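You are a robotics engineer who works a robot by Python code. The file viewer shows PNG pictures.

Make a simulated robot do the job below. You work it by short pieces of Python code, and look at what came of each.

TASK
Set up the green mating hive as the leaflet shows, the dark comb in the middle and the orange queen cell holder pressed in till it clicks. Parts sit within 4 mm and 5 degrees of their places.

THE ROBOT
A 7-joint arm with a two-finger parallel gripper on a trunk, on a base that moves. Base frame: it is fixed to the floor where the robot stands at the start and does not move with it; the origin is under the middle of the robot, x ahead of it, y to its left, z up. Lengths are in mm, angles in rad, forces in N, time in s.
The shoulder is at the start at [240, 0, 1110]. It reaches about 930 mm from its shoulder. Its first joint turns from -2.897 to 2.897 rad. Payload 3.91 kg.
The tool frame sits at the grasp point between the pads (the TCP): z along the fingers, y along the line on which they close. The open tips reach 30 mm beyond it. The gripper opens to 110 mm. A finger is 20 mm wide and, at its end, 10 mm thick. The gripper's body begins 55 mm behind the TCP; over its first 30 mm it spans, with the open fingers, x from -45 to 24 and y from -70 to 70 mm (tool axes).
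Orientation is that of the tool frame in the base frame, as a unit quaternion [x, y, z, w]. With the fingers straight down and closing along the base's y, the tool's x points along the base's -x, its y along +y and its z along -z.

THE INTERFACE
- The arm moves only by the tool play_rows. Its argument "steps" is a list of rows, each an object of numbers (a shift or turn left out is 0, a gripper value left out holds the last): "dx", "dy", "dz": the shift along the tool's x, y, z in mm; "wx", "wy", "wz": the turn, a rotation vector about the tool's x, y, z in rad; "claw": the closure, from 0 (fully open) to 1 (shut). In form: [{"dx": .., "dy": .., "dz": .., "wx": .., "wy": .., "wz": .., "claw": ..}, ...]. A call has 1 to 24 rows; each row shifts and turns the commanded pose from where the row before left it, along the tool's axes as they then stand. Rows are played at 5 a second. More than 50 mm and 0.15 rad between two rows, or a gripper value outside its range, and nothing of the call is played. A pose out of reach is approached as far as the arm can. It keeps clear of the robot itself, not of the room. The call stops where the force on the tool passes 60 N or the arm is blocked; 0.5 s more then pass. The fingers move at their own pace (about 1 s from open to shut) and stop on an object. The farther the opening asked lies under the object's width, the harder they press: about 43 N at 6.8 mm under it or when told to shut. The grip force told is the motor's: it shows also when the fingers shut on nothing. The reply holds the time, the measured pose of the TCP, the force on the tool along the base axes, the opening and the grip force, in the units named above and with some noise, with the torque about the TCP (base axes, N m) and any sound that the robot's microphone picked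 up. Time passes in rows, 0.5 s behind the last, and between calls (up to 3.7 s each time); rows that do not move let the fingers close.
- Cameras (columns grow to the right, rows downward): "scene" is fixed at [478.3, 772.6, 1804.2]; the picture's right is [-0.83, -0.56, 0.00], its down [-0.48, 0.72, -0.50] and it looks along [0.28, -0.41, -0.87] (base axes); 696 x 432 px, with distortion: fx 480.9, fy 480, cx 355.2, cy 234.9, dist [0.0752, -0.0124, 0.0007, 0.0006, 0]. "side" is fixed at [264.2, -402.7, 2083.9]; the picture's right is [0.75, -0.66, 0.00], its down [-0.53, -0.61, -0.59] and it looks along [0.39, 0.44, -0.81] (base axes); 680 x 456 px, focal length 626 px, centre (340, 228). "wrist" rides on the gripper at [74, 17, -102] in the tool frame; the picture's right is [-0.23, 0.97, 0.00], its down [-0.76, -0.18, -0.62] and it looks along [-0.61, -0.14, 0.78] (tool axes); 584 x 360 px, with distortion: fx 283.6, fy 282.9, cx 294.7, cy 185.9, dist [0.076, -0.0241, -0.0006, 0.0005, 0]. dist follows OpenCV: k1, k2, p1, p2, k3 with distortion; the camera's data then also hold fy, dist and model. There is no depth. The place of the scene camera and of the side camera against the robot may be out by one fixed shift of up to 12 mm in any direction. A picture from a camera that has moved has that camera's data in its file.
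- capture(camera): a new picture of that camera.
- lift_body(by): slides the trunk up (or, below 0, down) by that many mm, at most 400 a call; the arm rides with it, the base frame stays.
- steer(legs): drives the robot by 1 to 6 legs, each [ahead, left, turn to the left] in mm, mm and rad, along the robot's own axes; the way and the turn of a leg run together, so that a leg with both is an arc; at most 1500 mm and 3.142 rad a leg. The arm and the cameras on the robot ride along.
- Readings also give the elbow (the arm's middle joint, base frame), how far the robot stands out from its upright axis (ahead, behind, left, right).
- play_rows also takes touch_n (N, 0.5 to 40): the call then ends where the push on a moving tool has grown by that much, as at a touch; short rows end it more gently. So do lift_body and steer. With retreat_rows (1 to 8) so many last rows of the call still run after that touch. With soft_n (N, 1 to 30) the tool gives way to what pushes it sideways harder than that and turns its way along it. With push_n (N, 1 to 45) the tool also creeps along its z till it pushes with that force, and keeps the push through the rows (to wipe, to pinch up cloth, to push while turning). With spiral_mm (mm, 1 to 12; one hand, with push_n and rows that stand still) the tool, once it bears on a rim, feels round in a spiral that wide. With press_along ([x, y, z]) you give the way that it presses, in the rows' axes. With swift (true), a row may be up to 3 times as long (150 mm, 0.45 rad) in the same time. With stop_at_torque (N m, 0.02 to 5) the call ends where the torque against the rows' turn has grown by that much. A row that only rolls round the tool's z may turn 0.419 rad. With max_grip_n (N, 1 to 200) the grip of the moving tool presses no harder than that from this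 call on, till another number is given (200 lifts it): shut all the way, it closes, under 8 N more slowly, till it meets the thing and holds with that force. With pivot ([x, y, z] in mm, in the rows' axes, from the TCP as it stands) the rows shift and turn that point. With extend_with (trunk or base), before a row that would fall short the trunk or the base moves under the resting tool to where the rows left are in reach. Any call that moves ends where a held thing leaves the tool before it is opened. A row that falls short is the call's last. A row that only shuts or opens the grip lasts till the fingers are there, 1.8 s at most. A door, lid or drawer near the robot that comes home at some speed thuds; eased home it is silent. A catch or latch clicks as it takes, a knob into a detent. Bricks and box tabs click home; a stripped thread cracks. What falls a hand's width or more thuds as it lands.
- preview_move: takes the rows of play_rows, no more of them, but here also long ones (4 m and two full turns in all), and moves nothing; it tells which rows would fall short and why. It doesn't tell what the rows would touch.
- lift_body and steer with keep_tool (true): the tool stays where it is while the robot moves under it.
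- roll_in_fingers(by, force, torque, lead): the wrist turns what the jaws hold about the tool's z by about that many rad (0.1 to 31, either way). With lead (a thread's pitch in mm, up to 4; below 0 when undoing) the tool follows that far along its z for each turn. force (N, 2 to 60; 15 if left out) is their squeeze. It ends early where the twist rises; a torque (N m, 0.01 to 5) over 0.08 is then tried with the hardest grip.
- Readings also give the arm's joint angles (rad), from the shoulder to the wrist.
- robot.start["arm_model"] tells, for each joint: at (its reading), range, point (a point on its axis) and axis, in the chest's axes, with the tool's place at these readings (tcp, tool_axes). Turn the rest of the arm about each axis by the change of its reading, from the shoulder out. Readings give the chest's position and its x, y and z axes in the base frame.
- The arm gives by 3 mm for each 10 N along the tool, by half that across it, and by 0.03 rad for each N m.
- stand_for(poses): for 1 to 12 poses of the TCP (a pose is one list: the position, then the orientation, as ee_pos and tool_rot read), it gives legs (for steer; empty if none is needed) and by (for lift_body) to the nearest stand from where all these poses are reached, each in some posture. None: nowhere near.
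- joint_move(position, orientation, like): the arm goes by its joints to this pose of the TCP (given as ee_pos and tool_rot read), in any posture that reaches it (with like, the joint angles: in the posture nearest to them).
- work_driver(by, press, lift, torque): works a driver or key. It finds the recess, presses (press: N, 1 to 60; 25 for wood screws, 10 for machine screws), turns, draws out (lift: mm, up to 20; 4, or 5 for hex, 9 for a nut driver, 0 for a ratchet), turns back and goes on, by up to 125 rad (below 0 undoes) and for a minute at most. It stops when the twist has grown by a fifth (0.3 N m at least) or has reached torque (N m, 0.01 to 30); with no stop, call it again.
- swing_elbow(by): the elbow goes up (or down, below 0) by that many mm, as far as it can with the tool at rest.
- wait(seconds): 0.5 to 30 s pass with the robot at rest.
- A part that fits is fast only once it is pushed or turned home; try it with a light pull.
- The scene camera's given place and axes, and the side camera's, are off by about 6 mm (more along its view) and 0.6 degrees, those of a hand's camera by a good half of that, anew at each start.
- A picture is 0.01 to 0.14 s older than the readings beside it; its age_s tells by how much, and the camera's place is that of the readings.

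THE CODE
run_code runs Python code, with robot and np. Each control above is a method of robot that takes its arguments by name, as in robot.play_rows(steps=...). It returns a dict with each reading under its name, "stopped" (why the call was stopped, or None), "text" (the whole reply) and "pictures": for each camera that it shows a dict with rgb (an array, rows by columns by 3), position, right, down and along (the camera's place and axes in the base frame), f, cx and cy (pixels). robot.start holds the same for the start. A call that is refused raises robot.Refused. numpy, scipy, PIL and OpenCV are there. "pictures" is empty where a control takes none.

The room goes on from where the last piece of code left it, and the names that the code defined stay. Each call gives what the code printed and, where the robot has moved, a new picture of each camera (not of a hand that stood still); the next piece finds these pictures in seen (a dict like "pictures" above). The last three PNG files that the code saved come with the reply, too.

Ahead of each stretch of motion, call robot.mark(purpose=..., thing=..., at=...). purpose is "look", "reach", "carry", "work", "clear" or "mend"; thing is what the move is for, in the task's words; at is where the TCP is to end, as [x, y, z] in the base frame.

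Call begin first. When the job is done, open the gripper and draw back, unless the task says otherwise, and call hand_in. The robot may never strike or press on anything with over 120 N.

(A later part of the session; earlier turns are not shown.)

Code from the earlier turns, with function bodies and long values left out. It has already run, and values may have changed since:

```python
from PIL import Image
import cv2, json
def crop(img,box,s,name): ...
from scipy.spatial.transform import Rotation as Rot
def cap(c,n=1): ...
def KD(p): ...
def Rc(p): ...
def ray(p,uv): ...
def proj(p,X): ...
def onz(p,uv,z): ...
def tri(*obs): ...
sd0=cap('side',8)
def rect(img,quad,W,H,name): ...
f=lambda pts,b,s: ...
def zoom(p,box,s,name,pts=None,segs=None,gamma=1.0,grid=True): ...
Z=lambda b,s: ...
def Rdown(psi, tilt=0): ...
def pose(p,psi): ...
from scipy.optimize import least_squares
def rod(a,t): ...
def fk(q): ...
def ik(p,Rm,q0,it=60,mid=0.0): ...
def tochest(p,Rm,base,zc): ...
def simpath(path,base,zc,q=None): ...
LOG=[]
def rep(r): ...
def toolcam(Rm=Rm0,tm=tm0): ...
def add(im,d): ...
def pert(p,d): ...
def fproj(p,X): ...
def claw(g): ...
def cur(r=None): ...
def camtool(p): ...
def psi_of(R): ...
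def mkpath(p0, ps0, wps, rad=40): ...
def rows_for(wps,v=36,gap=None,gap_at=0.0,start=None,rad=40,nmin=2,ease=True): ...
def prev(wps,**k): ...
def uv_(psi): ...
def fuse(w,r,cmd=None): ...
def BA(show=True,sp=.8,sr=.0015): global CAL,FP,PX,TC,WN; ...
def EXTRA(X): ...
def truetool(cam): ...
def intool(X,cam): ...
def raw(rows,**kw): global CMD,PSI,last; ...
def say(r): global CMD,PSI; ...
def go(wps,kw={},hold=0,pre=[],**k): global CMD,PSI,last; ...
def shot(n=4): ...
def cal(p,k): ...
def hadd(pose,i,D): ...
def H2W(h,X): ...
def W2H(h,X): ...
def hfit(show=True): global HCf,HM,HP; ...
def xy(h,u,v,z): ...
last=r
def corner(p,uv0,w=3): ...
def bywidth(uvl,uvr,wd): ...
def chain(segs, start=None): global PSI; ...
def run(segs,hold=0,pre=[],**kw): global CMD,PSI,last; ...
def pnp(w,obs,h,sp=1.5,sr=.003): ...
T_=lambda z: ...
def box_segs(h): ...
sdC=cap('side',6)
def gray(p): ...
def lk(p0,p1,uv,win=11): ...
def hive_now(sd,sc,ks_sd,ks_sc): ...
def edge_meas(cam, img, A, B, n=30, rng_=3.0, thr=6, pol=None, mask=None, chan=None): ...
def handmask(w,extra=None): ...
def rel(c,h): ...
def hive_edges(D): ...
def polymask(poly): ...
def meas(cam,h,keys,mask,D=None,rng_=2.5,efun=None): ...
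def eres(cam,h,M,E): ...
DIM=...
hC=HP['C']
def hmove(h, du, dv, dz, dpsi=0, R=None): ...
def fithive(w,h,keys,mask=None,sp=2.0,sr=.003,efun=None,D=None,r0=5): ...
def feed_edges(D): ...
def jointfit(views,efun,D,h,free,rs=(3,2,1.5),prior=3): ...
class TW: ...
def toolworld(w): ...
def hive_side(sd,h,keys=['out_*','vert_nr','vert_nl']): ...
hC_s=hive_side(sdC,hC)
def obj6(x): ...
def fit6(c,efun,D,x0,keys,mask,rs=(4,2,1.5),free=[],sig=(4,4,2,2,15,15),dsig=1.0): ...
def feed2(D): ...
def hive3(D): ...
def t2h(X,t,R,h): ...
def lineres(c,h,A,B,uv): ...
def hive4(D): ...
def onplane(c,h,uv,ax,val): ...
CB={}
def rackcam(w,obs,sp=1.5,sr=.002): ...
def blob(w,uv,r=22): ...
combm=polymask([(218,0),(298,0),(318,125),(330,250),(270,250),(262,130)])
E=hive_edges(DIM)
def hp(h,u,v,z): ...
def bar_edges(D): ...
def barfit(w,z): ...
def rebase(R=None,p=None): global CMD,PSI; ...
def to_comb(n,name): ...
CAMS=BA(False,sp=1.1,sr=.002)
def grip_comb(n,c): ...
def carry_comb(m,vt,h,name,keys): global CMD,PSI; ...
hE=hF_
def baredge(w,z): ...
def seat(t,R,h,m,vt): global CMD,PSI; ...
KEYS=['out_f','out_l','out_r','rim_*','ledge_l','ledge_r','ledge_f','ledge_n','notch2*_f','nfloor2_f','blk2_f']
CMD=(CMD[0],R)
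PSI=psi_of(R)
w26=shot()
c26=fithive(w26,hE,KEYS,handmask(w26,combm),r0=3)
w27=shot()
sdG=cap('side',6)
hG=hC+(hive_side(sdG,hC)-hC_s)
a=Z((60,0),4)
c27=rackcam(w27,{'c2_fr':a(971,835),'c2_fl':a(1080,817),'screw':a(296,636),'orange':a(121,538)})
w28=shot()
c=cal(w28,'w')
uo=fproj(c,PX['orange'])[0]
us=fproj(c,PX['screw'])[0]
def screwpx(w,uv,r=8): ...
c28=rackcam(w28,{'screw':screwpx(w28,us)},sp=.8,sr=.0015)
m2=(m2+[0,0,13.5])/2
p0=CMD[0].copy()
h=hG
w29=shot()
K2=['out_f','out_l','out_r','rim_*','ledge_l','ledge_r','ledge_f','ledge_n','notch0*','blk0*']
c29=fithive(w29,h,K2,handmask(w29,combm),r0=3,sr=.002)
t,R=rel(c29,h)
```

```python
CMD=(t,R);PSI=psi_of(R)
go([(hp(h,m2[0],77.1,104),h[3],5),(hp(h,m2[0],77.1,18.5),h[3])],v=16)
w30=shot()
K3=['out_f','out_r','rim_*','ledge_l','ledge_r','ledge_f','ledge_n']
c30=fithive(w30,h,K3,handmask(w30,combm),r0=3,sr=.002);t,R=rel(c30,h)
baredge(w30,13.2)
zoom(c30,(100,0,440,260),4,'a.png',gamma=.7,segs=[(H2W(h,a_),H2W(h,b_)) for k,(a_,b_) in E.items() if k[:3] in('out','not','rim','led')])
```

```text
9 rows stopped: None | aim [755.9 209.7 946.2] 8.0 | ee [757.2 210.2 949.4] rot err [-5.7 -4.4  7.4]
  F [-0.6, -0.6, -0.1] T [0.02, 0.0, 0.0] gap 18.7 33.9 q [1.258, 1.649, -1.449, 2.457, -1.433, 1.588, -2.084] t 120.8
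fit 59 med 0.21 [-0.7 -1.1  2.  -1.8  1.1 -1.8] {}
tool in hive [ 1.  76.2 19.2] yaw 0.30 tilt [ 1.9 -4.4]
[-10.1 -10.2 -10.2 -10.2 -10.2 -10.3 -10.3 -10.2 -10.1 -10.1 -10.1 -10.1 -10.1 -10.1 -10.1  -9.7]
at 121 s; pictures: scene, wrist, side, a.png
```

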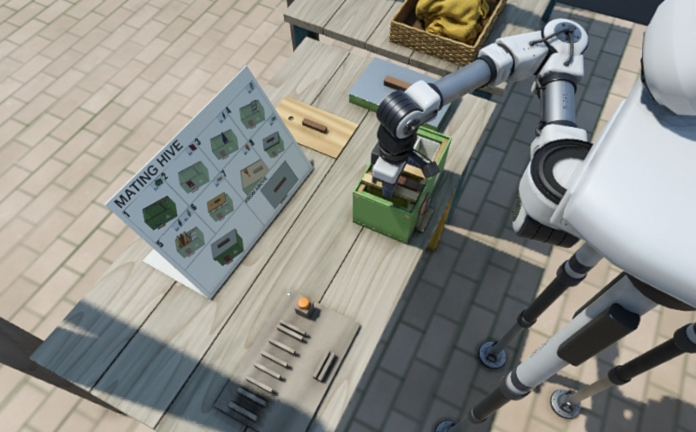

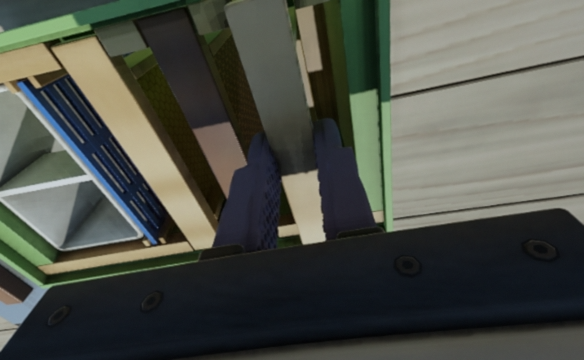

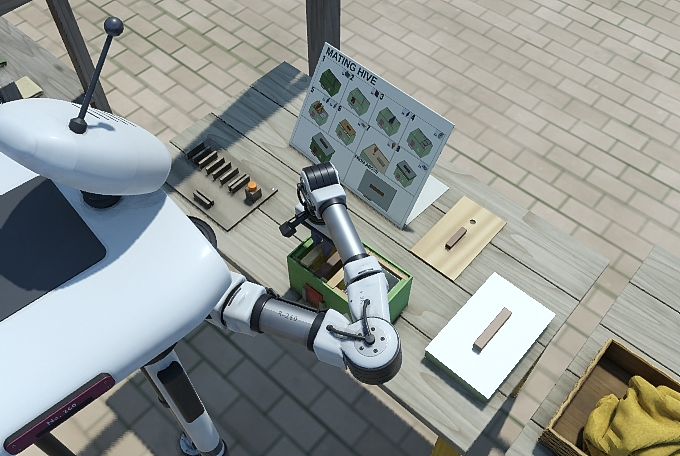

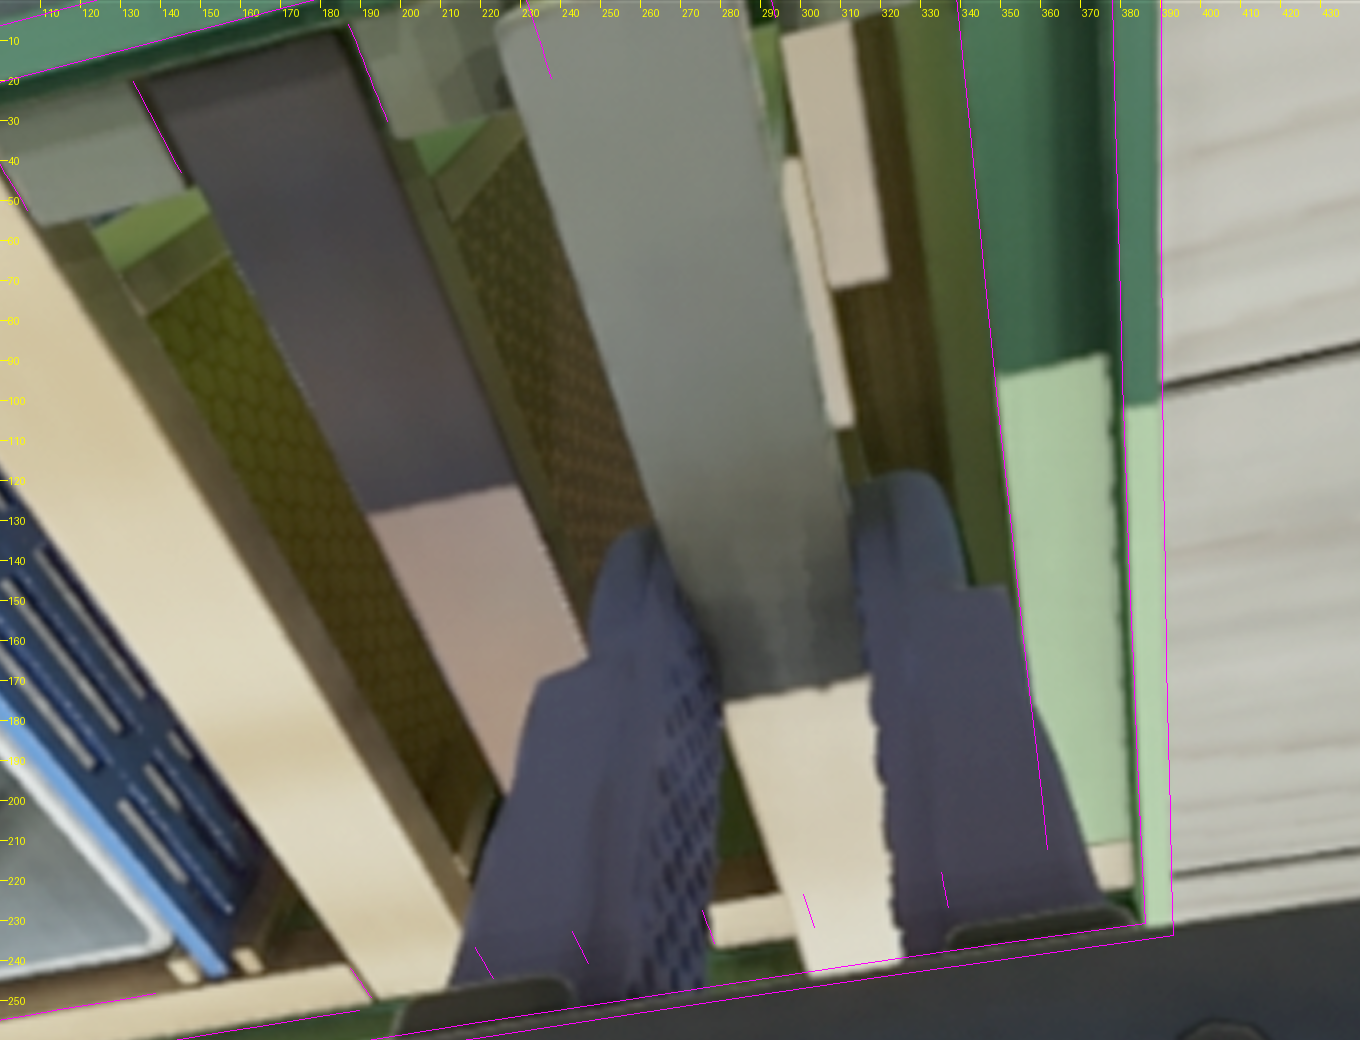

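```python
CMD=(np.array(last['ee_pos']),R);PSI=psi_of(R)
raw([hmove(h,-.6,.85,-1,-.2),hmove(h,0,0,-1.5)]+[hmove(h,0,0,-2.2)]*4+[hmove(h,0,0,-1.5)]*5,touch_n=5)
w31=shot()
c31=fithive(w31,h,K3,handmask(w31,combm),r0=3,sr=.002);t,R=rel(c31,h)
```

```text
stopped: stopped in row 5: the force on the tool changed by as much as was asked; the commanded pose now lies on the row's line, as far along as the tool got | aim [756.5 211.  930.6] 8.1 | ee [753.5 211.3 944. ] rot err [-1.3 -5.9  5.6]
  F [-0.1, -0.7, -1.0] T [0.01, 0.01, 0.01] gap 18.7 33.6 q [1.255, 1.648, -1.461, 2.464, -1.447, 1.581, -2.075] t 122.3
  > stopped in row 5: the force on the tool changed by as much as was asked; the commanded pose now lies on the row's line, as far along as the tool got
fit 26 med 0.09 [-0.3 -1.3  3.2 -0.   0.1  0. ] {}
tool in hive [-0.2 79.6 13.8] yaw 0.47 tilt [ 6.3 -6.7]
at 122 s; pictures: scene, wrist, side
```

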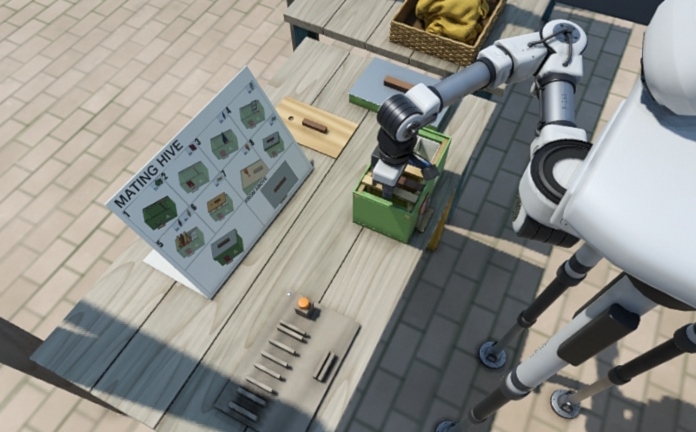

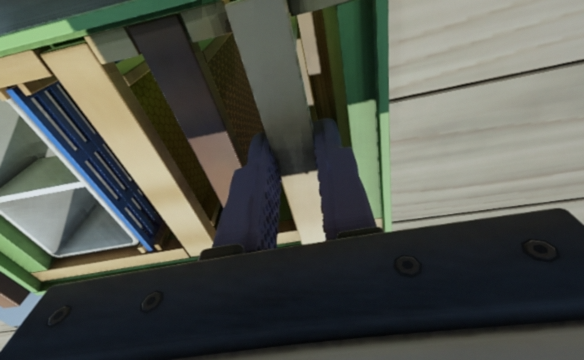

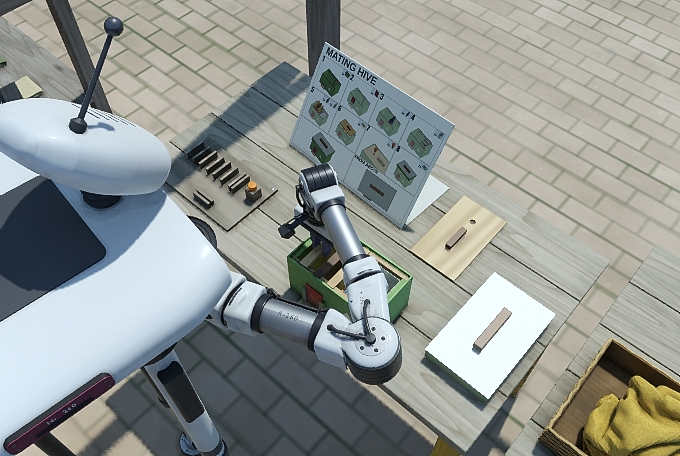

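```python
def fitfrom(w,cinit,h,keys,mask,rs=(4,2.5,1.5),efun=None,D=None):
    c0=dict(cinit);c0['rgb']=w['rgb'];E_=(efun or hive_edges)(D or DIM);x=np.zeros(6);sg=np.array([2.]*3+[.004]*3)
    for rg in rs:
        M=meas(pert(c0,x*sg),h,keys,mask,rng_=rg,efun=efun,D=D)
        s=least_squares(lambda x:np.r_[eres(pert(c0,x*sg),h,M,E_)/.6,x],x,loss='soft_l1',f_scale=1.);x=s.x
    c=pert(c0,x*sg);e=eres(c,h,M,E_);print('fit',len(e),'med %.2f'%np.median(np.abs(e)),x*sg*[1,1,1,1e3,1e3,1e3],{kk:(sum(m[0]==kk for m in M),round(float(np.median([v for v,m in zip(e,M) if m[0]==kk])),1)) for kk in {m[0] for m in M}})
    return c
ci=dict(c30);ci['position']=c30['position']+[-.8,1.5,-5]
c31=fitfrom(w31,ci,h,K3+['out_l'],handmask(w31,combm));t,R=rel(c31,h)
zoom(c31,(100,0,440,260),4,'a.png',gamma=.7,segs=[(H2W(h,a_),H2W(h,b_)) for k,(a_,b_) in E.items() if k[:3] in('out','not','rim','led')])
```

```text
fit 60 med 0.12 [-0.4  0.5 -1.3 -1.2 -2.4  0.1] {'ledge_r': (4, -0.0), 'ledge_l': (10, 0.0), 'out_l': (17, -0.3), 'rim_n': (11, -0.0), 'rim_l': (18, 0.1)}
tool in hive [-0.2 77.8 15.5] yaw 0.40 tilt [ 1.2 -2.4]
at 122 s; pictures: a.png
```

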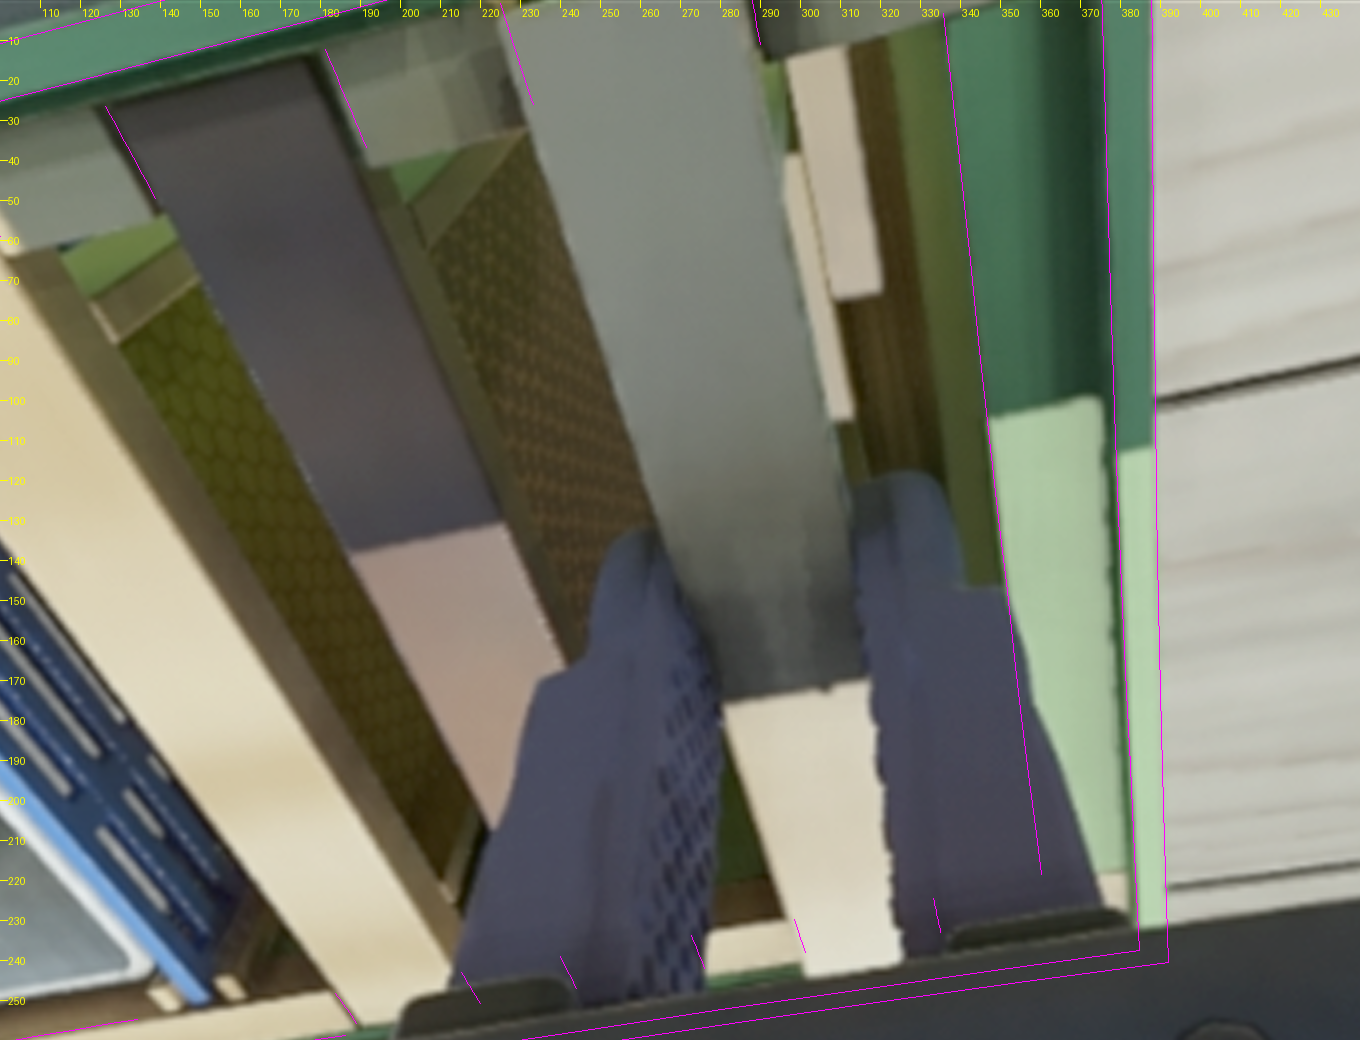

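```python
CMD=(np.array(last['ee_pos']),R);PSI=psi_of(R)
raw([hmove(h,0,-.45,.6,-.45),hmove(h,0,0,-1)]+[hmove(h,0,0,-2)]*3+[hmove(h,0,0,-1.5)]*5,touch_n=5)
w32=shot()
ci=dict(c31);ci['position']=c31['position']+[0,-.4,last['ee_pos'][2]-LOG[-2]['ee_pos'][2]]
c32=fitfrom(w32,ci,h,K3+['out_l'],handmask(w32,combm));t,R=rel(c32,h)
```

```text
stopped: stopped in row 6: the force on the tool changed by as much as was asked; the commanded pose now lies on the row's line, as far along as the tool got | aim [753.6 210.9 930.1] 7.9 | ee [756.1 209.7 940.8] rot err [ 0.8 -6.6 -5.7]
  F [0.1, 0.4, -0.7] T [0.01, 0.0, 0.0] gap 18.7 33.3 q [1.262, 1.642, -1.471, 2.464, -1.454, 1.576, -2.068] t 124.2
  > stopped in row 6: the force on the tool changed by as much as was asked; the commanded pose now lies on the row's line, as far along as the tool got
fit 58 med 0.20 [ -0.5   0.2  -0.2  -1.7   3.1 -14.2] {'ledge_r': (4, -0.0), 'ledge_l': (9, -0.1), 'out_l': (15, -0.3), 'rim_n': (12, 0.0), 'rim_l': (18, 0.2)}
tool in hive [-0.6 76.7 12.4] yaw -0.35 tilt [1.  4.2]
at 124 s; pictures: scene, wrist, side
```

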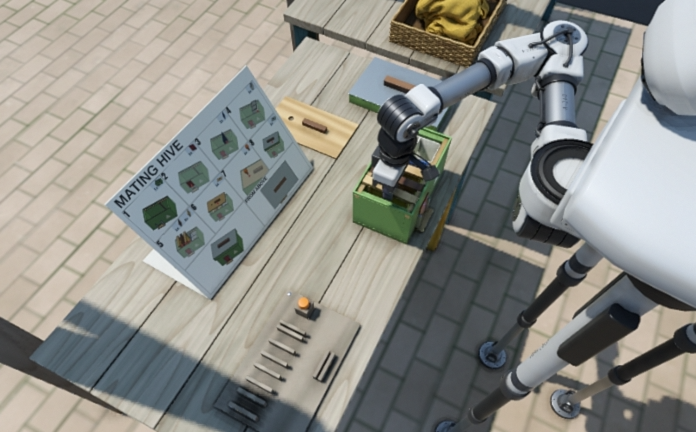

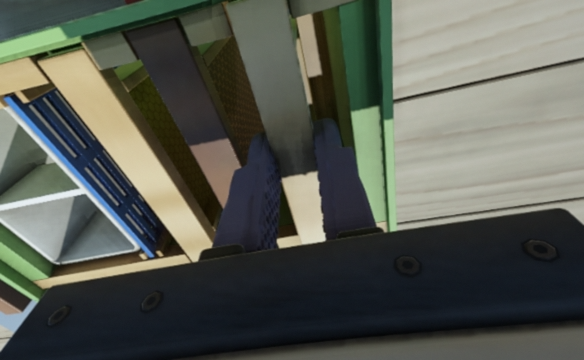

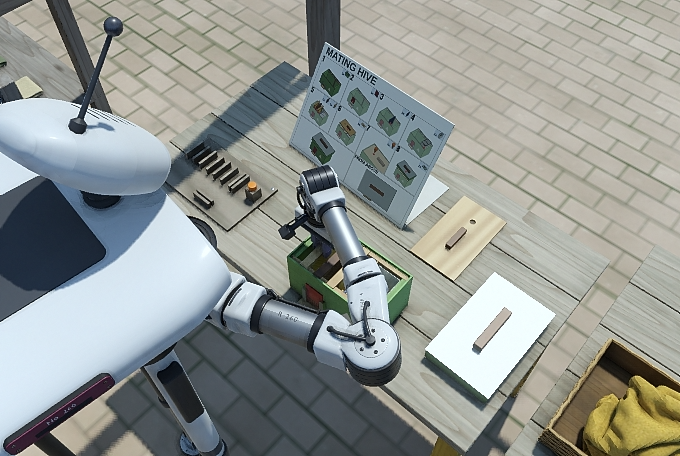

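```python
def pair(ws,box,s,name,gamma=.6):
    ims=[]
    for w in ws: zoom(w,box,s,'t.png',gamma=gamma);ims.append(np.array(Image.open('t.png')))
    Image.fromarray(np.hstack(ims)).save(name)
pair([w30,w31,w32],(205,0,305,60),4.6,'a.png')
pair([w30,w31,w32],(265,160,335,255),6,'b.png',.9)
import os;os.remove('t.png')
baredge(w32,13.2)
sc=cap('scene',4);zoom(sc,(350,130,450,230),8,'c.png',gamma=.7)
```

```text
[ -9.5  -9.5  -9.5  -9.6  -9.8  -9.9 -10.  -10.  -10.4 -10.3 -10.4 -10.5 -10.5 -10.6 -10.6 -10.7]
at 124 s; pictures: a.png, b.png, c.png
```

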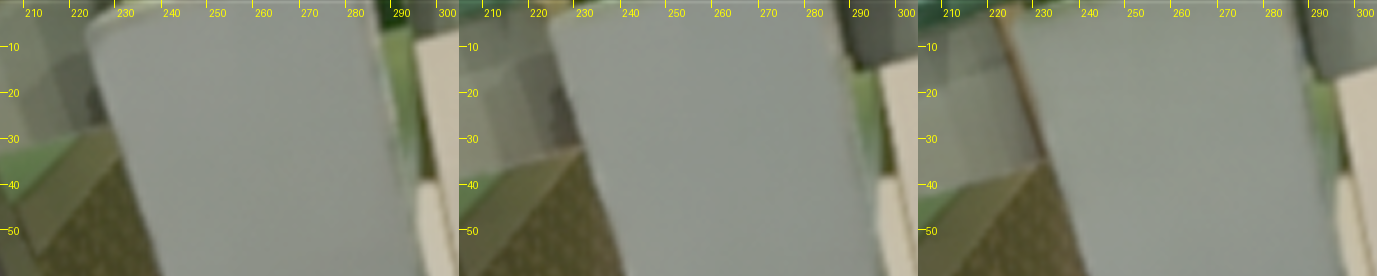

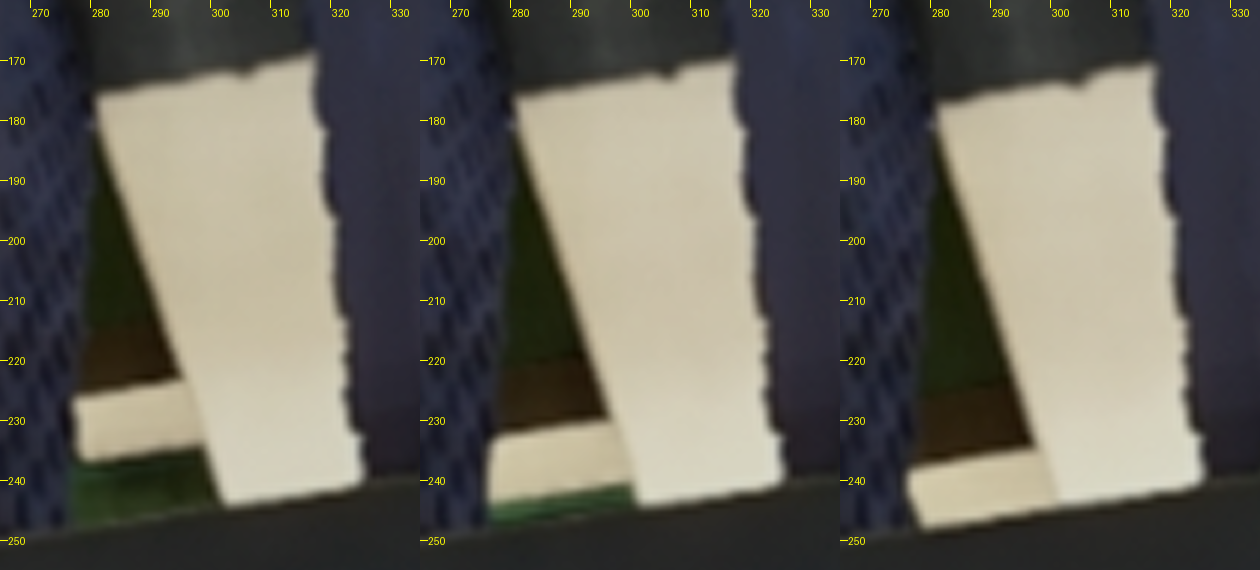

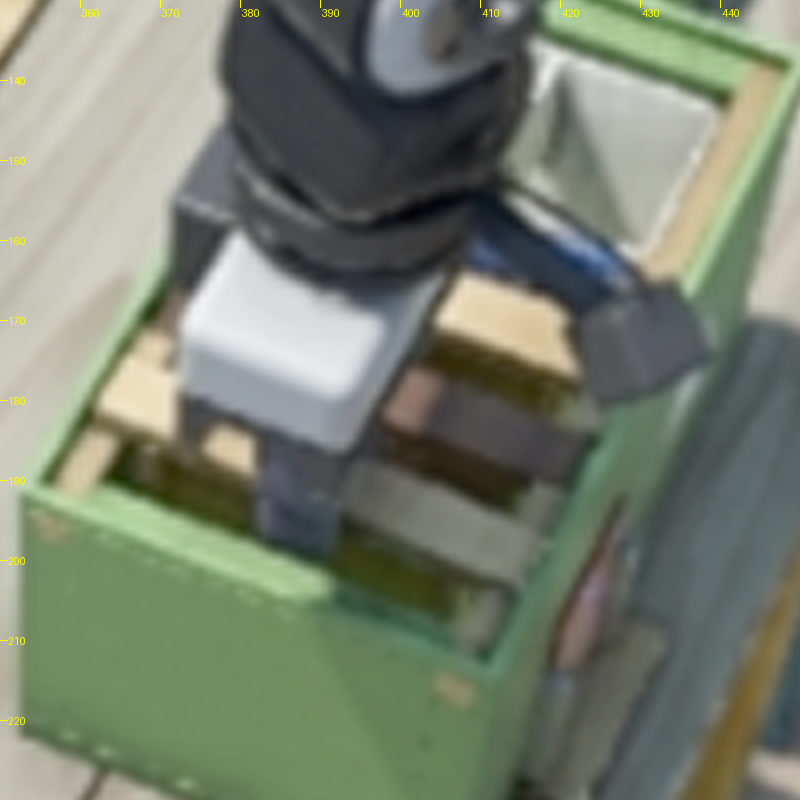

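```python
CMD=(np.array(last['ee_pos']),R);PSI=psi_of(R)
raw([hmove(h,0,.55,.3,.25),hmove(h,0,0,0)]+[hmove(h,0,0,-1.2)]*2,touch_n=6)
w33=shot()
ci=dict(c32);ci['position']=c32['position']+[0,.5,-2]
c33=fitfrom(w33,ci,h,K3+['out_l'],handmask(w33,combm));t,R=rel(c33,h);baredge(w33,13.2)
```

```text
stopped: None | aim [756.  210.2 938.7] 7.8 | ee [756.4 209.8 938.7] rot err [-5.8 -7.7 -4.9]
  F [0.2, 0.1, -0.1] T [0.02, -0.01, -0.03] gap 18.7 33.6 q [1.262, 1.639, -1.48, 2.466, -1.463, 1.573, -2.068] t 125.3
fit 56 med 0.19 [-0.6  0.2  0.3 -1.2 -0.5 -0.5] {'ledge_r': (3, -0.0), 'ledge_l': (9, -0.0), 'out_l': (15, -0.2), 'rim_n': (12, -0.0), 'rim_l': (17, 0.2)}
tool in hive [-0.4 76.6 10.2] yaw -0.36 tilt [0.1 5.2]
[ -9.4  -9.5  -9.5  -9.6  -9.7  -9.8 -10.  -10.  -10.4 -10.3 -10.4 -10.5 -10.5 -10.6 -10.7 -10.7]
at 125 s; pictures: scene, wrist, side
```

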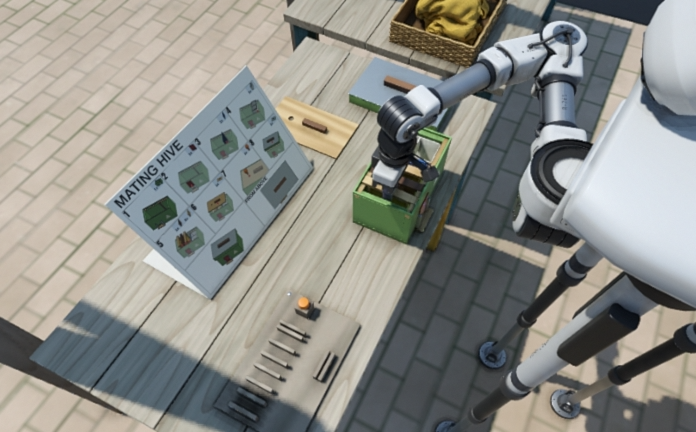

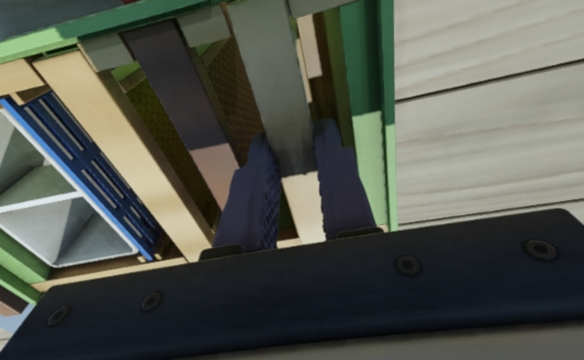

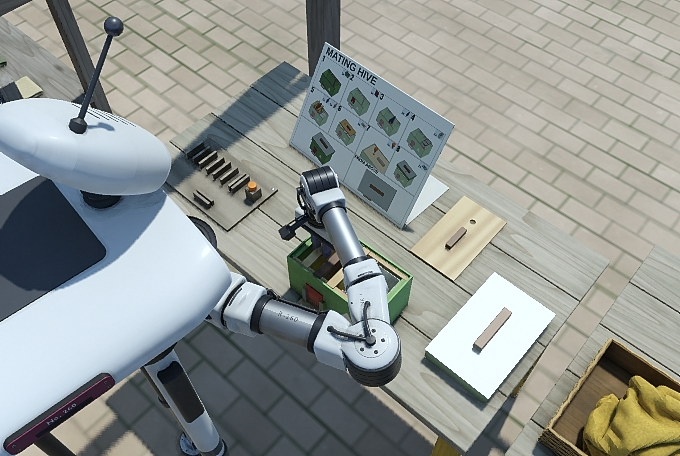

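```python
raw([hmove(h,0,0,-1.5)]*6,touch_n=10)
w34=shot()
ci=dict(c33);ci['position']=c33['position']+[0,0,last['ee_pos'][2]-LOG[-2]['ee_pos'][2]]
c34=fitfrom(w34,ci,h,K3+['out_l'],handmask(w34,combm));t,R=rel(c34,h);baredge(w34,13.2)
```

```text
stopped: stopped in row 6: the force on the tool changed by as much as was asked; the commanded pose now lies on the row's line, as far along as the tool got | aim [756.  210.2 929.7] 7.8 | ee [755.9 210.7 934.5] rot err [-4.5  2.4  5.2]
  F [-0.6, 0.0, 0.5] T [0.01, -0.03, -0.02] gap 18.7 33.9 q [1.257, 1.635, -1.492, 2.461, -1.468, 1.571, -2.077] t 127.1
  > stopped in row 6: the force on the tool changed by as much as was asked; the commanded pose now lies on the row's line, as far along as the tool got
fit 52 med 0.22 [ 0.1  0.4  0.7 -1.6 -3.4  3.6] {'ledge_r': (1, -0.0), 'ledge_l': (9, 0.0), 'out_l': (15, -0.0), 'rim_n': (11, -0.0), 'rim_l': (16, 0.1)}
tool in hive [ 0.2 77.   5.6] yaw -0.07 tilt [-1.4  6. ]
[ -9.9 -10.  -10.  -10.1 -10.2 -10.3 -10.2 -10.2 -10.3 -10.2 -10.3 -10.2 -10.3 -10.3 -10.3 -10.3]
at 127 s; pictures: scene, wrist, side
```

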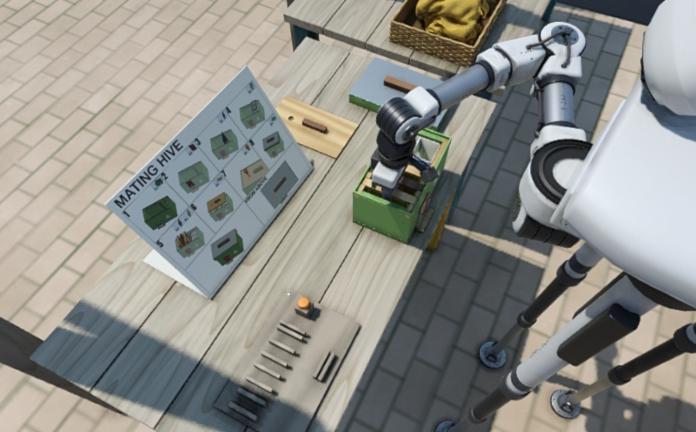

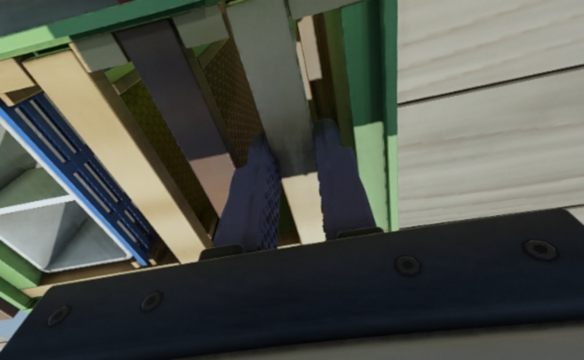

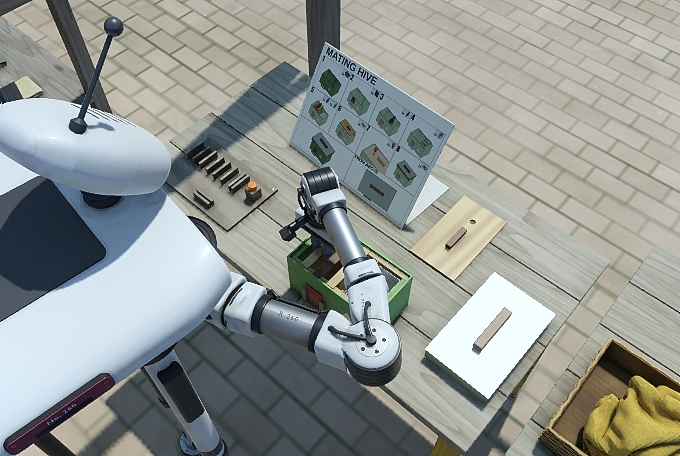

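```python
def cover_edges(D):
    g=type('o',(),D);E={}
    for s,n in((1,'f'),(-1,'n')):
        E['out_'+n]=((s*g.p,-g.q,0),(s*g.p,g.q,0));E['h_'+n]=((g.hc+s*g.hp,-g.hq,g.hz),(g.hc+s*g.hp,g.hq,g.hz))
    for s,n in((1,'l'),(-1,'r')):
        E['out_'+n]=((-g.p,s*g.q,0),(g.p,s*g.q,0));E['h_'+n]=((g.hc-g.hp,s*g.hq,g.hz),(g.hc+g.hp,s*g.hq,g.hz))
    return {k:(np.array(a,float),np.array(b,float)) for k,(a,b) in E.items()}
for k in('cov_nl','cov_nr','cov_fr','cov_hole','ch_f','ch_n','rh_fl','rh_fr','rh_nl','rh_nr','roof_fl','roof_fr','roof_nl','roof_nr','orange'):print(k,PX[k],end='; ')
Cc=(PX['cov_nl']+PX['cov_fr'])/2;d=PX['cov_fr']-PX['cov_nr'];psC=np.degrees(np.arctan2(d[1],d[0]));print(Cc,psC)
rebase(R)
robot.mark(purpose='clear',thing='light comb',at=(CMD[0]+[0,0,60]).round(1).tolist())
raw([{'claw':claw(25),'dz':-.3}])
wps=[(CMD[0]+[0,0,70],PSI,30),(np.r_[Cc[:2]-[12,6],985],psC-170,60),(np.r_[Cc[:2],900],psC-180)]
rows,_,_=rows_for(wps,v=40);print(len(rows))
def prev_long(wps,**k):
    # whole path in at most 24 merged rows
    rows,_,_=rows_for(wps,**k);p=np.zeros(3);R_=Rot.identity();ps=[(p,R_)]
    for w in rows:
        p=p+R_.apply([w['dx'],w['dy'],w['dz']]);R_=R_*Rot.from_rotvec([w['wx'],w['wy'],w['wz']]);ps.append((p,R_))
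    ii=np.unique(np.linspace(0,len(rows),min(len(rows),24)+1).round().astype(int));out=[]
    for i,j in zip(ii[:-1],ii[1:]):out.append(dict(zip(('dx','dy','dz','wx','wy','wz'),map(float,np.r_[ps[i][1].inv().apply(ps[j][0]-ps[i][0]),(ps[i][1].inv()*ps[j][1]).as_rotvec()]))))
    s=robot.preview_move(steps=out)['text'];print(len(rows),s);return s=='every row is in reach'
ok=prev_long(wps,v=40)
```

```text
cov_nl [964.8 127.1 806.3]; cov_nr [981.6  -3.7 806.3]; cov_fr [1209.2   24.7  806.2]; cov_hole [1145.5   83.3  807.9]; ch_f [1105.9   77.2  820.3]; ch_n [1037.1   70.3  822. ]; rh_fl [ 988.8 -139.8  854.2]; rh_fr [ 989.9 -159.4  854.8]; rh_nl [ 871.6 -151.7  854.2]; rh_nr [ 872.3 -170.4  856.8]; roof_fl [1054.1  -59.4  834.6]; roof_fr [1071.3 -223.9  834.5]; roof_nl [789.5 -89.  834.7]; roof_nr [ 808.1 -252.7  834.6]; orange [776.4 511.5 858.1]; [1087.    75.9  806.2] 7.116691602654089
stopped: None | aim [755.5 210.8 935.4] 8.0 | ee [755.9 210.7 934.5] rot err [-1.8 -0.4  2.1]
  F [0.2, 0.3, 0.2] T [-0.04, 0.01, 0.0] gap 24.7 0.0 q [1.257, 1.635, -1.492, 2.461, -1.468, 1.571, -2.077] t 127.9
28
28 every row is in reach
at 128 s; pictures: scene, wrist, side
```

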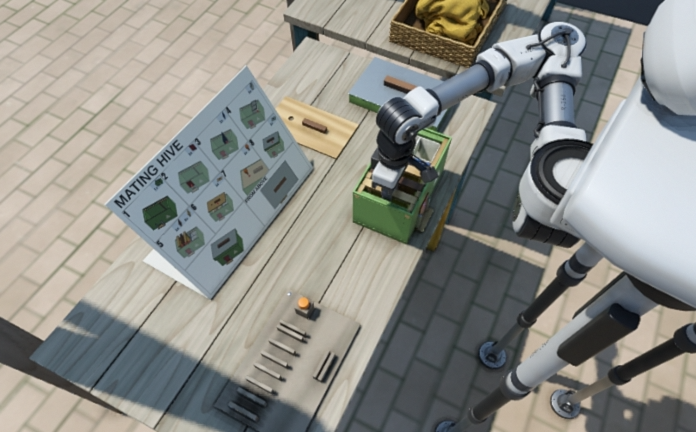

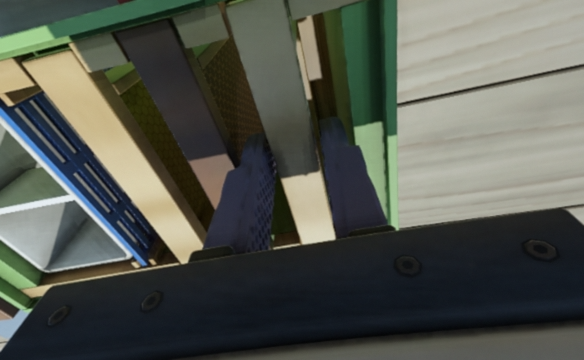

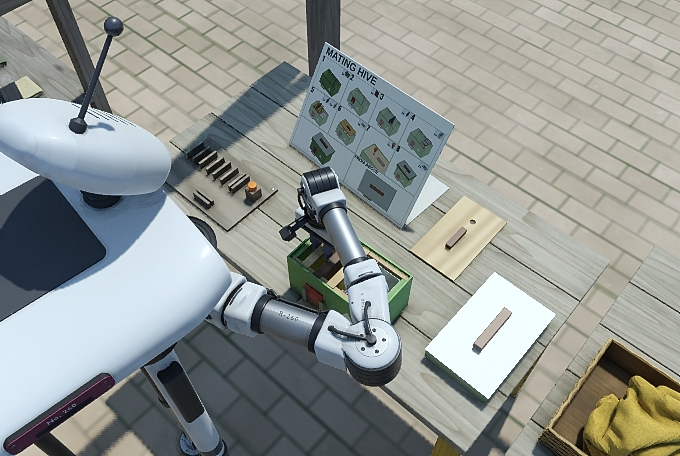

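```python
go([(CMD[0]+[0,0,55],PSI,20),(CMD[0]+[14,-10,85],PSI-8)],v=30)
w35=shot()
robot.mark(purpose='reach',thing='inner cover',at=np.r_[Cc[:2],840].round(1).tolist())
wps=[(np.r_[Cc[:2]-[25,-4],990],psC-158,70),(np.r_[Cc[:2],900],psC-180)]
rows,end,ps=rows_for(wps,v=40);print(len(rows))
if len(rows)>24:
    rows,end,ps=rows_for(wps,v=40,ease=False);print(len(rows))
    go(wps,v=40,gap=36,ease=False)
else: go(wps,v=40,gap=36)
w36=shot();sdH=cap('side',6);scH=cap('scene',6);hH=hC+(hive_side(sdH,hC,['out_l','out_n','out_f','vert_nl'])-hive_side(sdC,hC,['out_l','out_n','out_f','vert_nl']));print(hH)
CD=dict(p=114.5,q=65.5,hc=-15.5,hp=35,hq=7.5,hz=15);hCov=np.r_[Cc[:2],807.5,psC]
zoom(cal(w36,'w'),(100,0,500,260),3.4,'a.png',gamma=1,segs=[(H2W(hCov,a_),H2W(hCov,b_)) for k,(a_,b_) in cover_edges(CD).items()])
zoom(scH,(340,105,470,255),6,'b.png',gamma=.8)
zoom(w35,(0,0,440,260),3,'c.png',gamma=.7)
```

```text
5 rows stopped: None | aim [ 769.5  200.8 1020.4] 0.0 | ee [ 768.8  200.7 1021.5] rot err [-4.  -4.  -2.5]
  F [0.1, -0.2, 0.0] T [0.04, 0.0, 0.02] gap 24.7 0.1 q [1.267, 1.74, -1.264, 2.365, -1.237, 1.66, -2.002] t 129.4
25
23
23 rows stopped: None | aim [1087.    75.9  900. ] -172.9 | ee [1086.2   74.   901.2] rot err [-3.6 -6.2 -4.1]
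  F [-0.3, 0.7, -0.4] T [0.03, 0.0, -0.03] gap 35.5 0.1 q [0.756, 1.707, -1.808, 1.103, -1.346, 1.417, 0.197] t 134.6
[767.5 132.2 927.7   8.3]
at 135 s; pictures: scene, wrist, side, a.png, b.png, c.png
```

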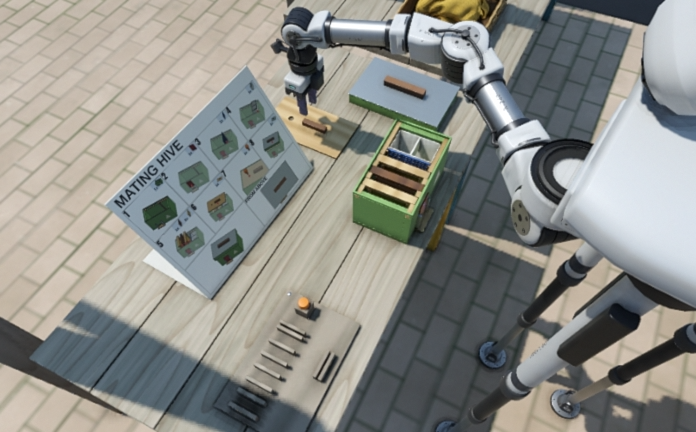

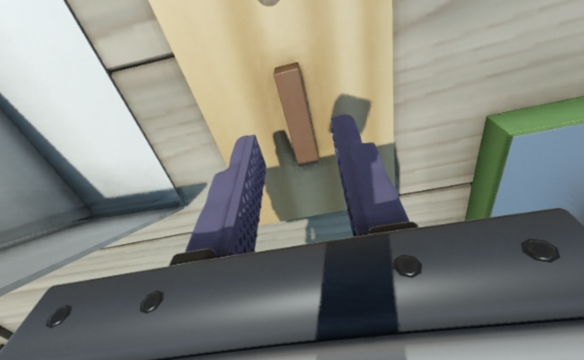

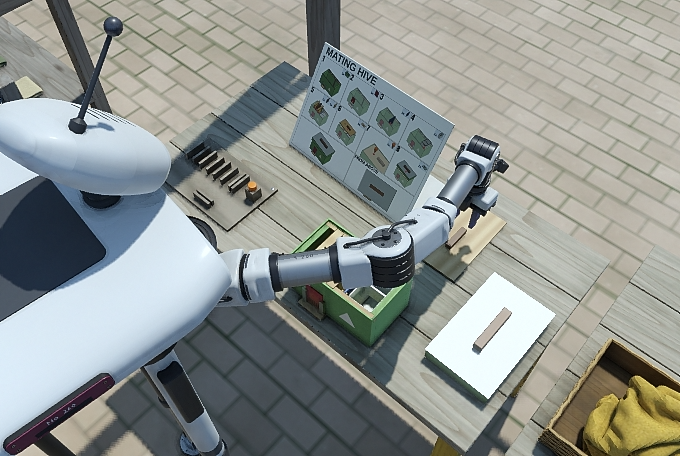

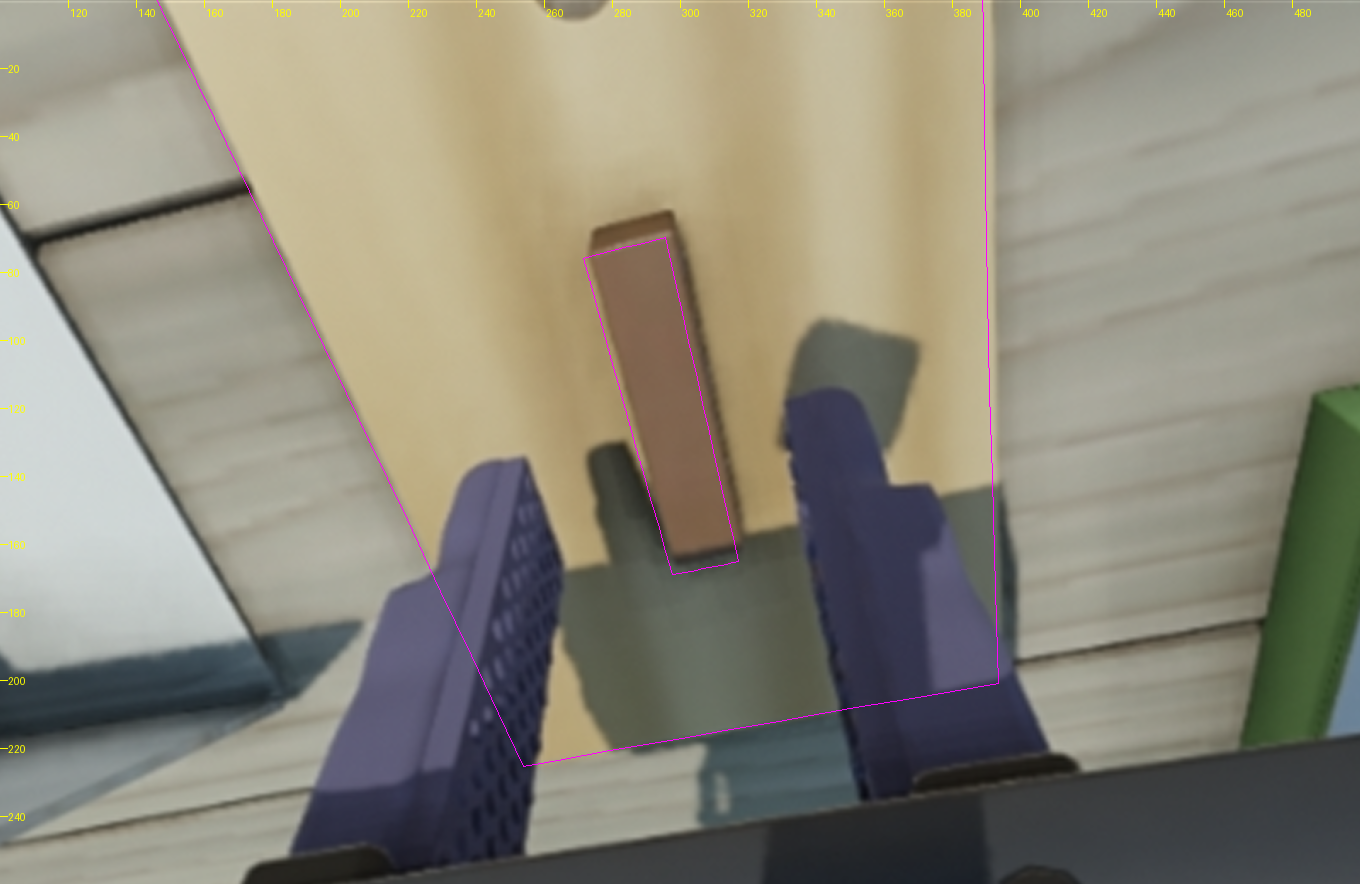

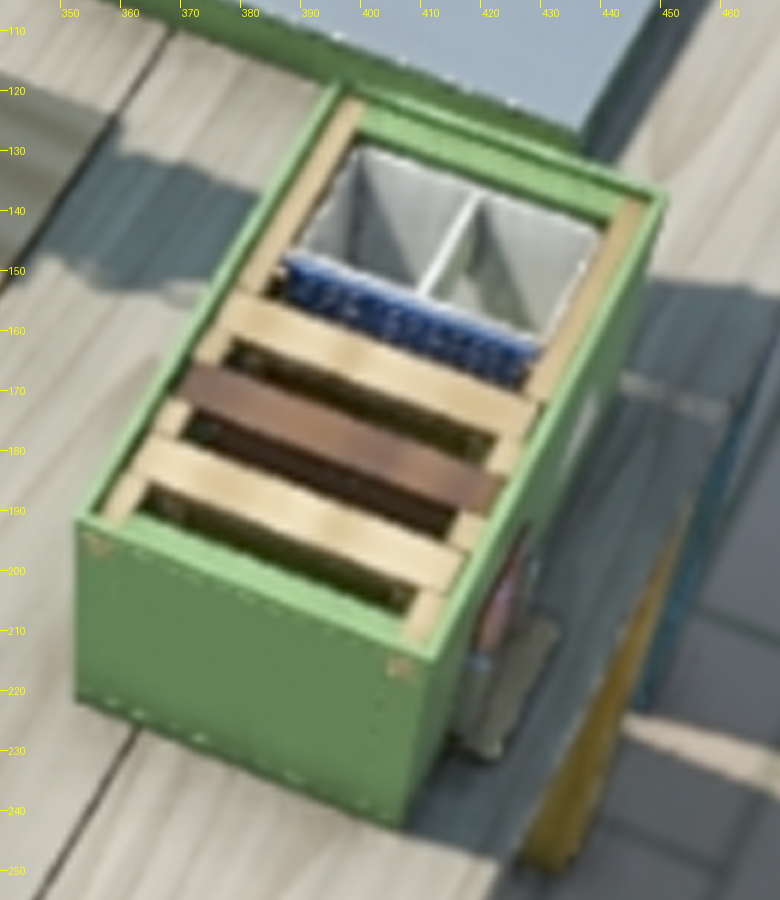

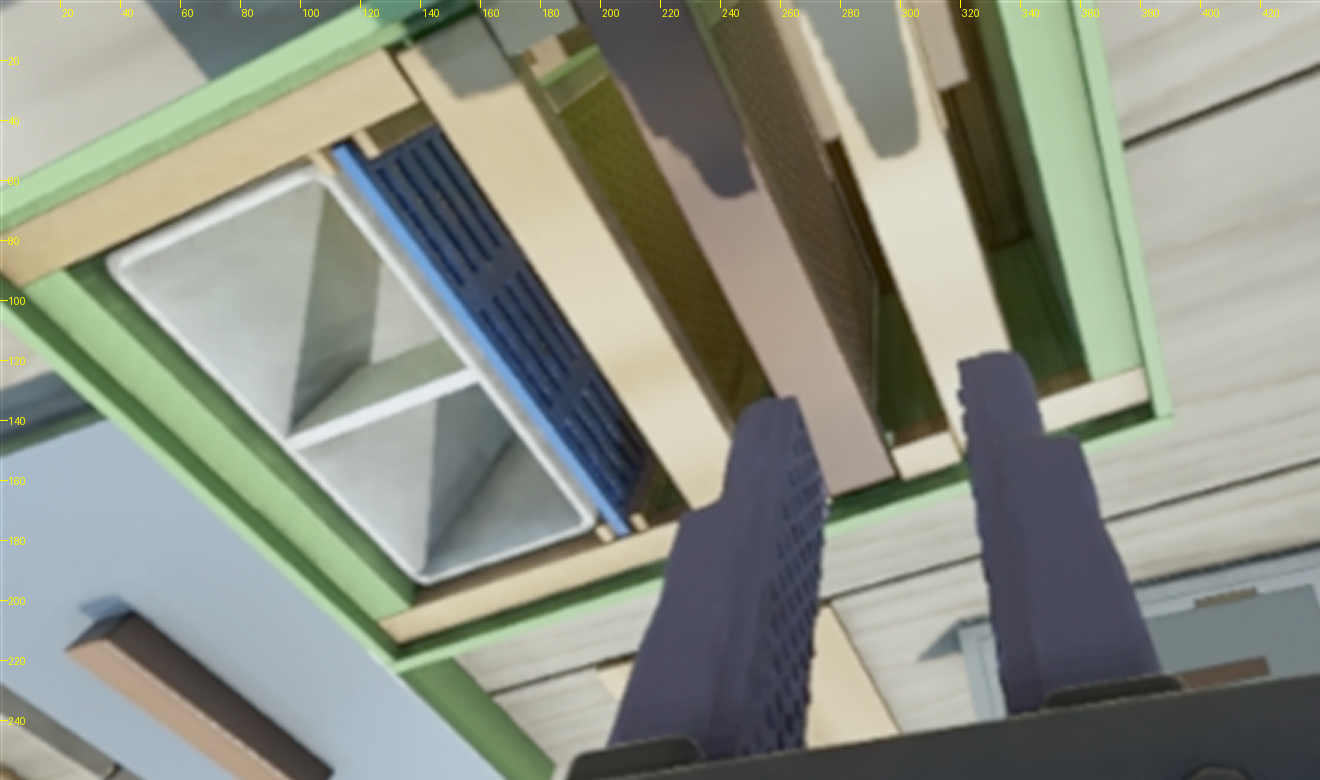

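```python
c36=cal(w36,'w');fing36=polymask([(186,255),(212,172),(228,160),(236,134),(257,131),(269,165),(260,255)])|polymask([(328,113),(352,110),(364,140),(378,140),(412,225),(352,240)])
yy,xx=np.mgrid[:360,:584];body=yy>(278-xx*0.122)-5
fing36=cv2.dilate(fing36.astype(np.uint8),np.ones((5,5),np.uint8))>0
CD.update(hp=34,hc=-15);hCov=np.r_[Cc[:2]+[0.3,-1.3],808,psC]
CD,hCov=jointfit([(c36,['out_l','out_r','out_n','h_l','h_n','h_f'],fing36|body,.5),(CAMS['sd']|{'rgb':sd0['rgb']},['out_l','out_f','out_r','h_l'],None,1.)],cover_edges,CD,hCov,['p','q','hc','hp','hq'],rs=(3,2,1.5))
t,R=truetool(c36);print(intool(hCov[:3],c36),psi_of(R)+180-hCov[3])
zoom(c36,(130,0,430,240),4,'a.png',gamma=1,segs=[(H2W(hCov,a_),H2W(hCov,b_)) for k,(a_,b_) in cover_edges(CD).items()])
zoom(CAMS['sd']|{'rgb':sd0['rgb']},(400,185,515,290),9,'b.png',segs=[(H2W(hCov,a_),H2W(hCov,b_)) for k,(a_,b_) in cover_edges(CD).items()])
```

```text
59 {'h_f': -0.0, 'h_l': -0.0, 'h_n': -0.0, 'out_l': -0.1, 'out_n': -0.0, 'out_r': -0.0}
106 {'h_l': 0.2, 'out_f': 0.0, 'out_l': 0.4, 'out_r': 0.1}
[1087.14, 74.69, 809.55, 6.97] {'p': 112.86, 'q': 65.1, 'hc': -12.8, 'hp': 33.99, 'hq': 7.51, 'hz': 15}
[ 0.1 -1.8 92.3] -0.09188156861014551
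at 135 s; pictures: a.png, b.png
```

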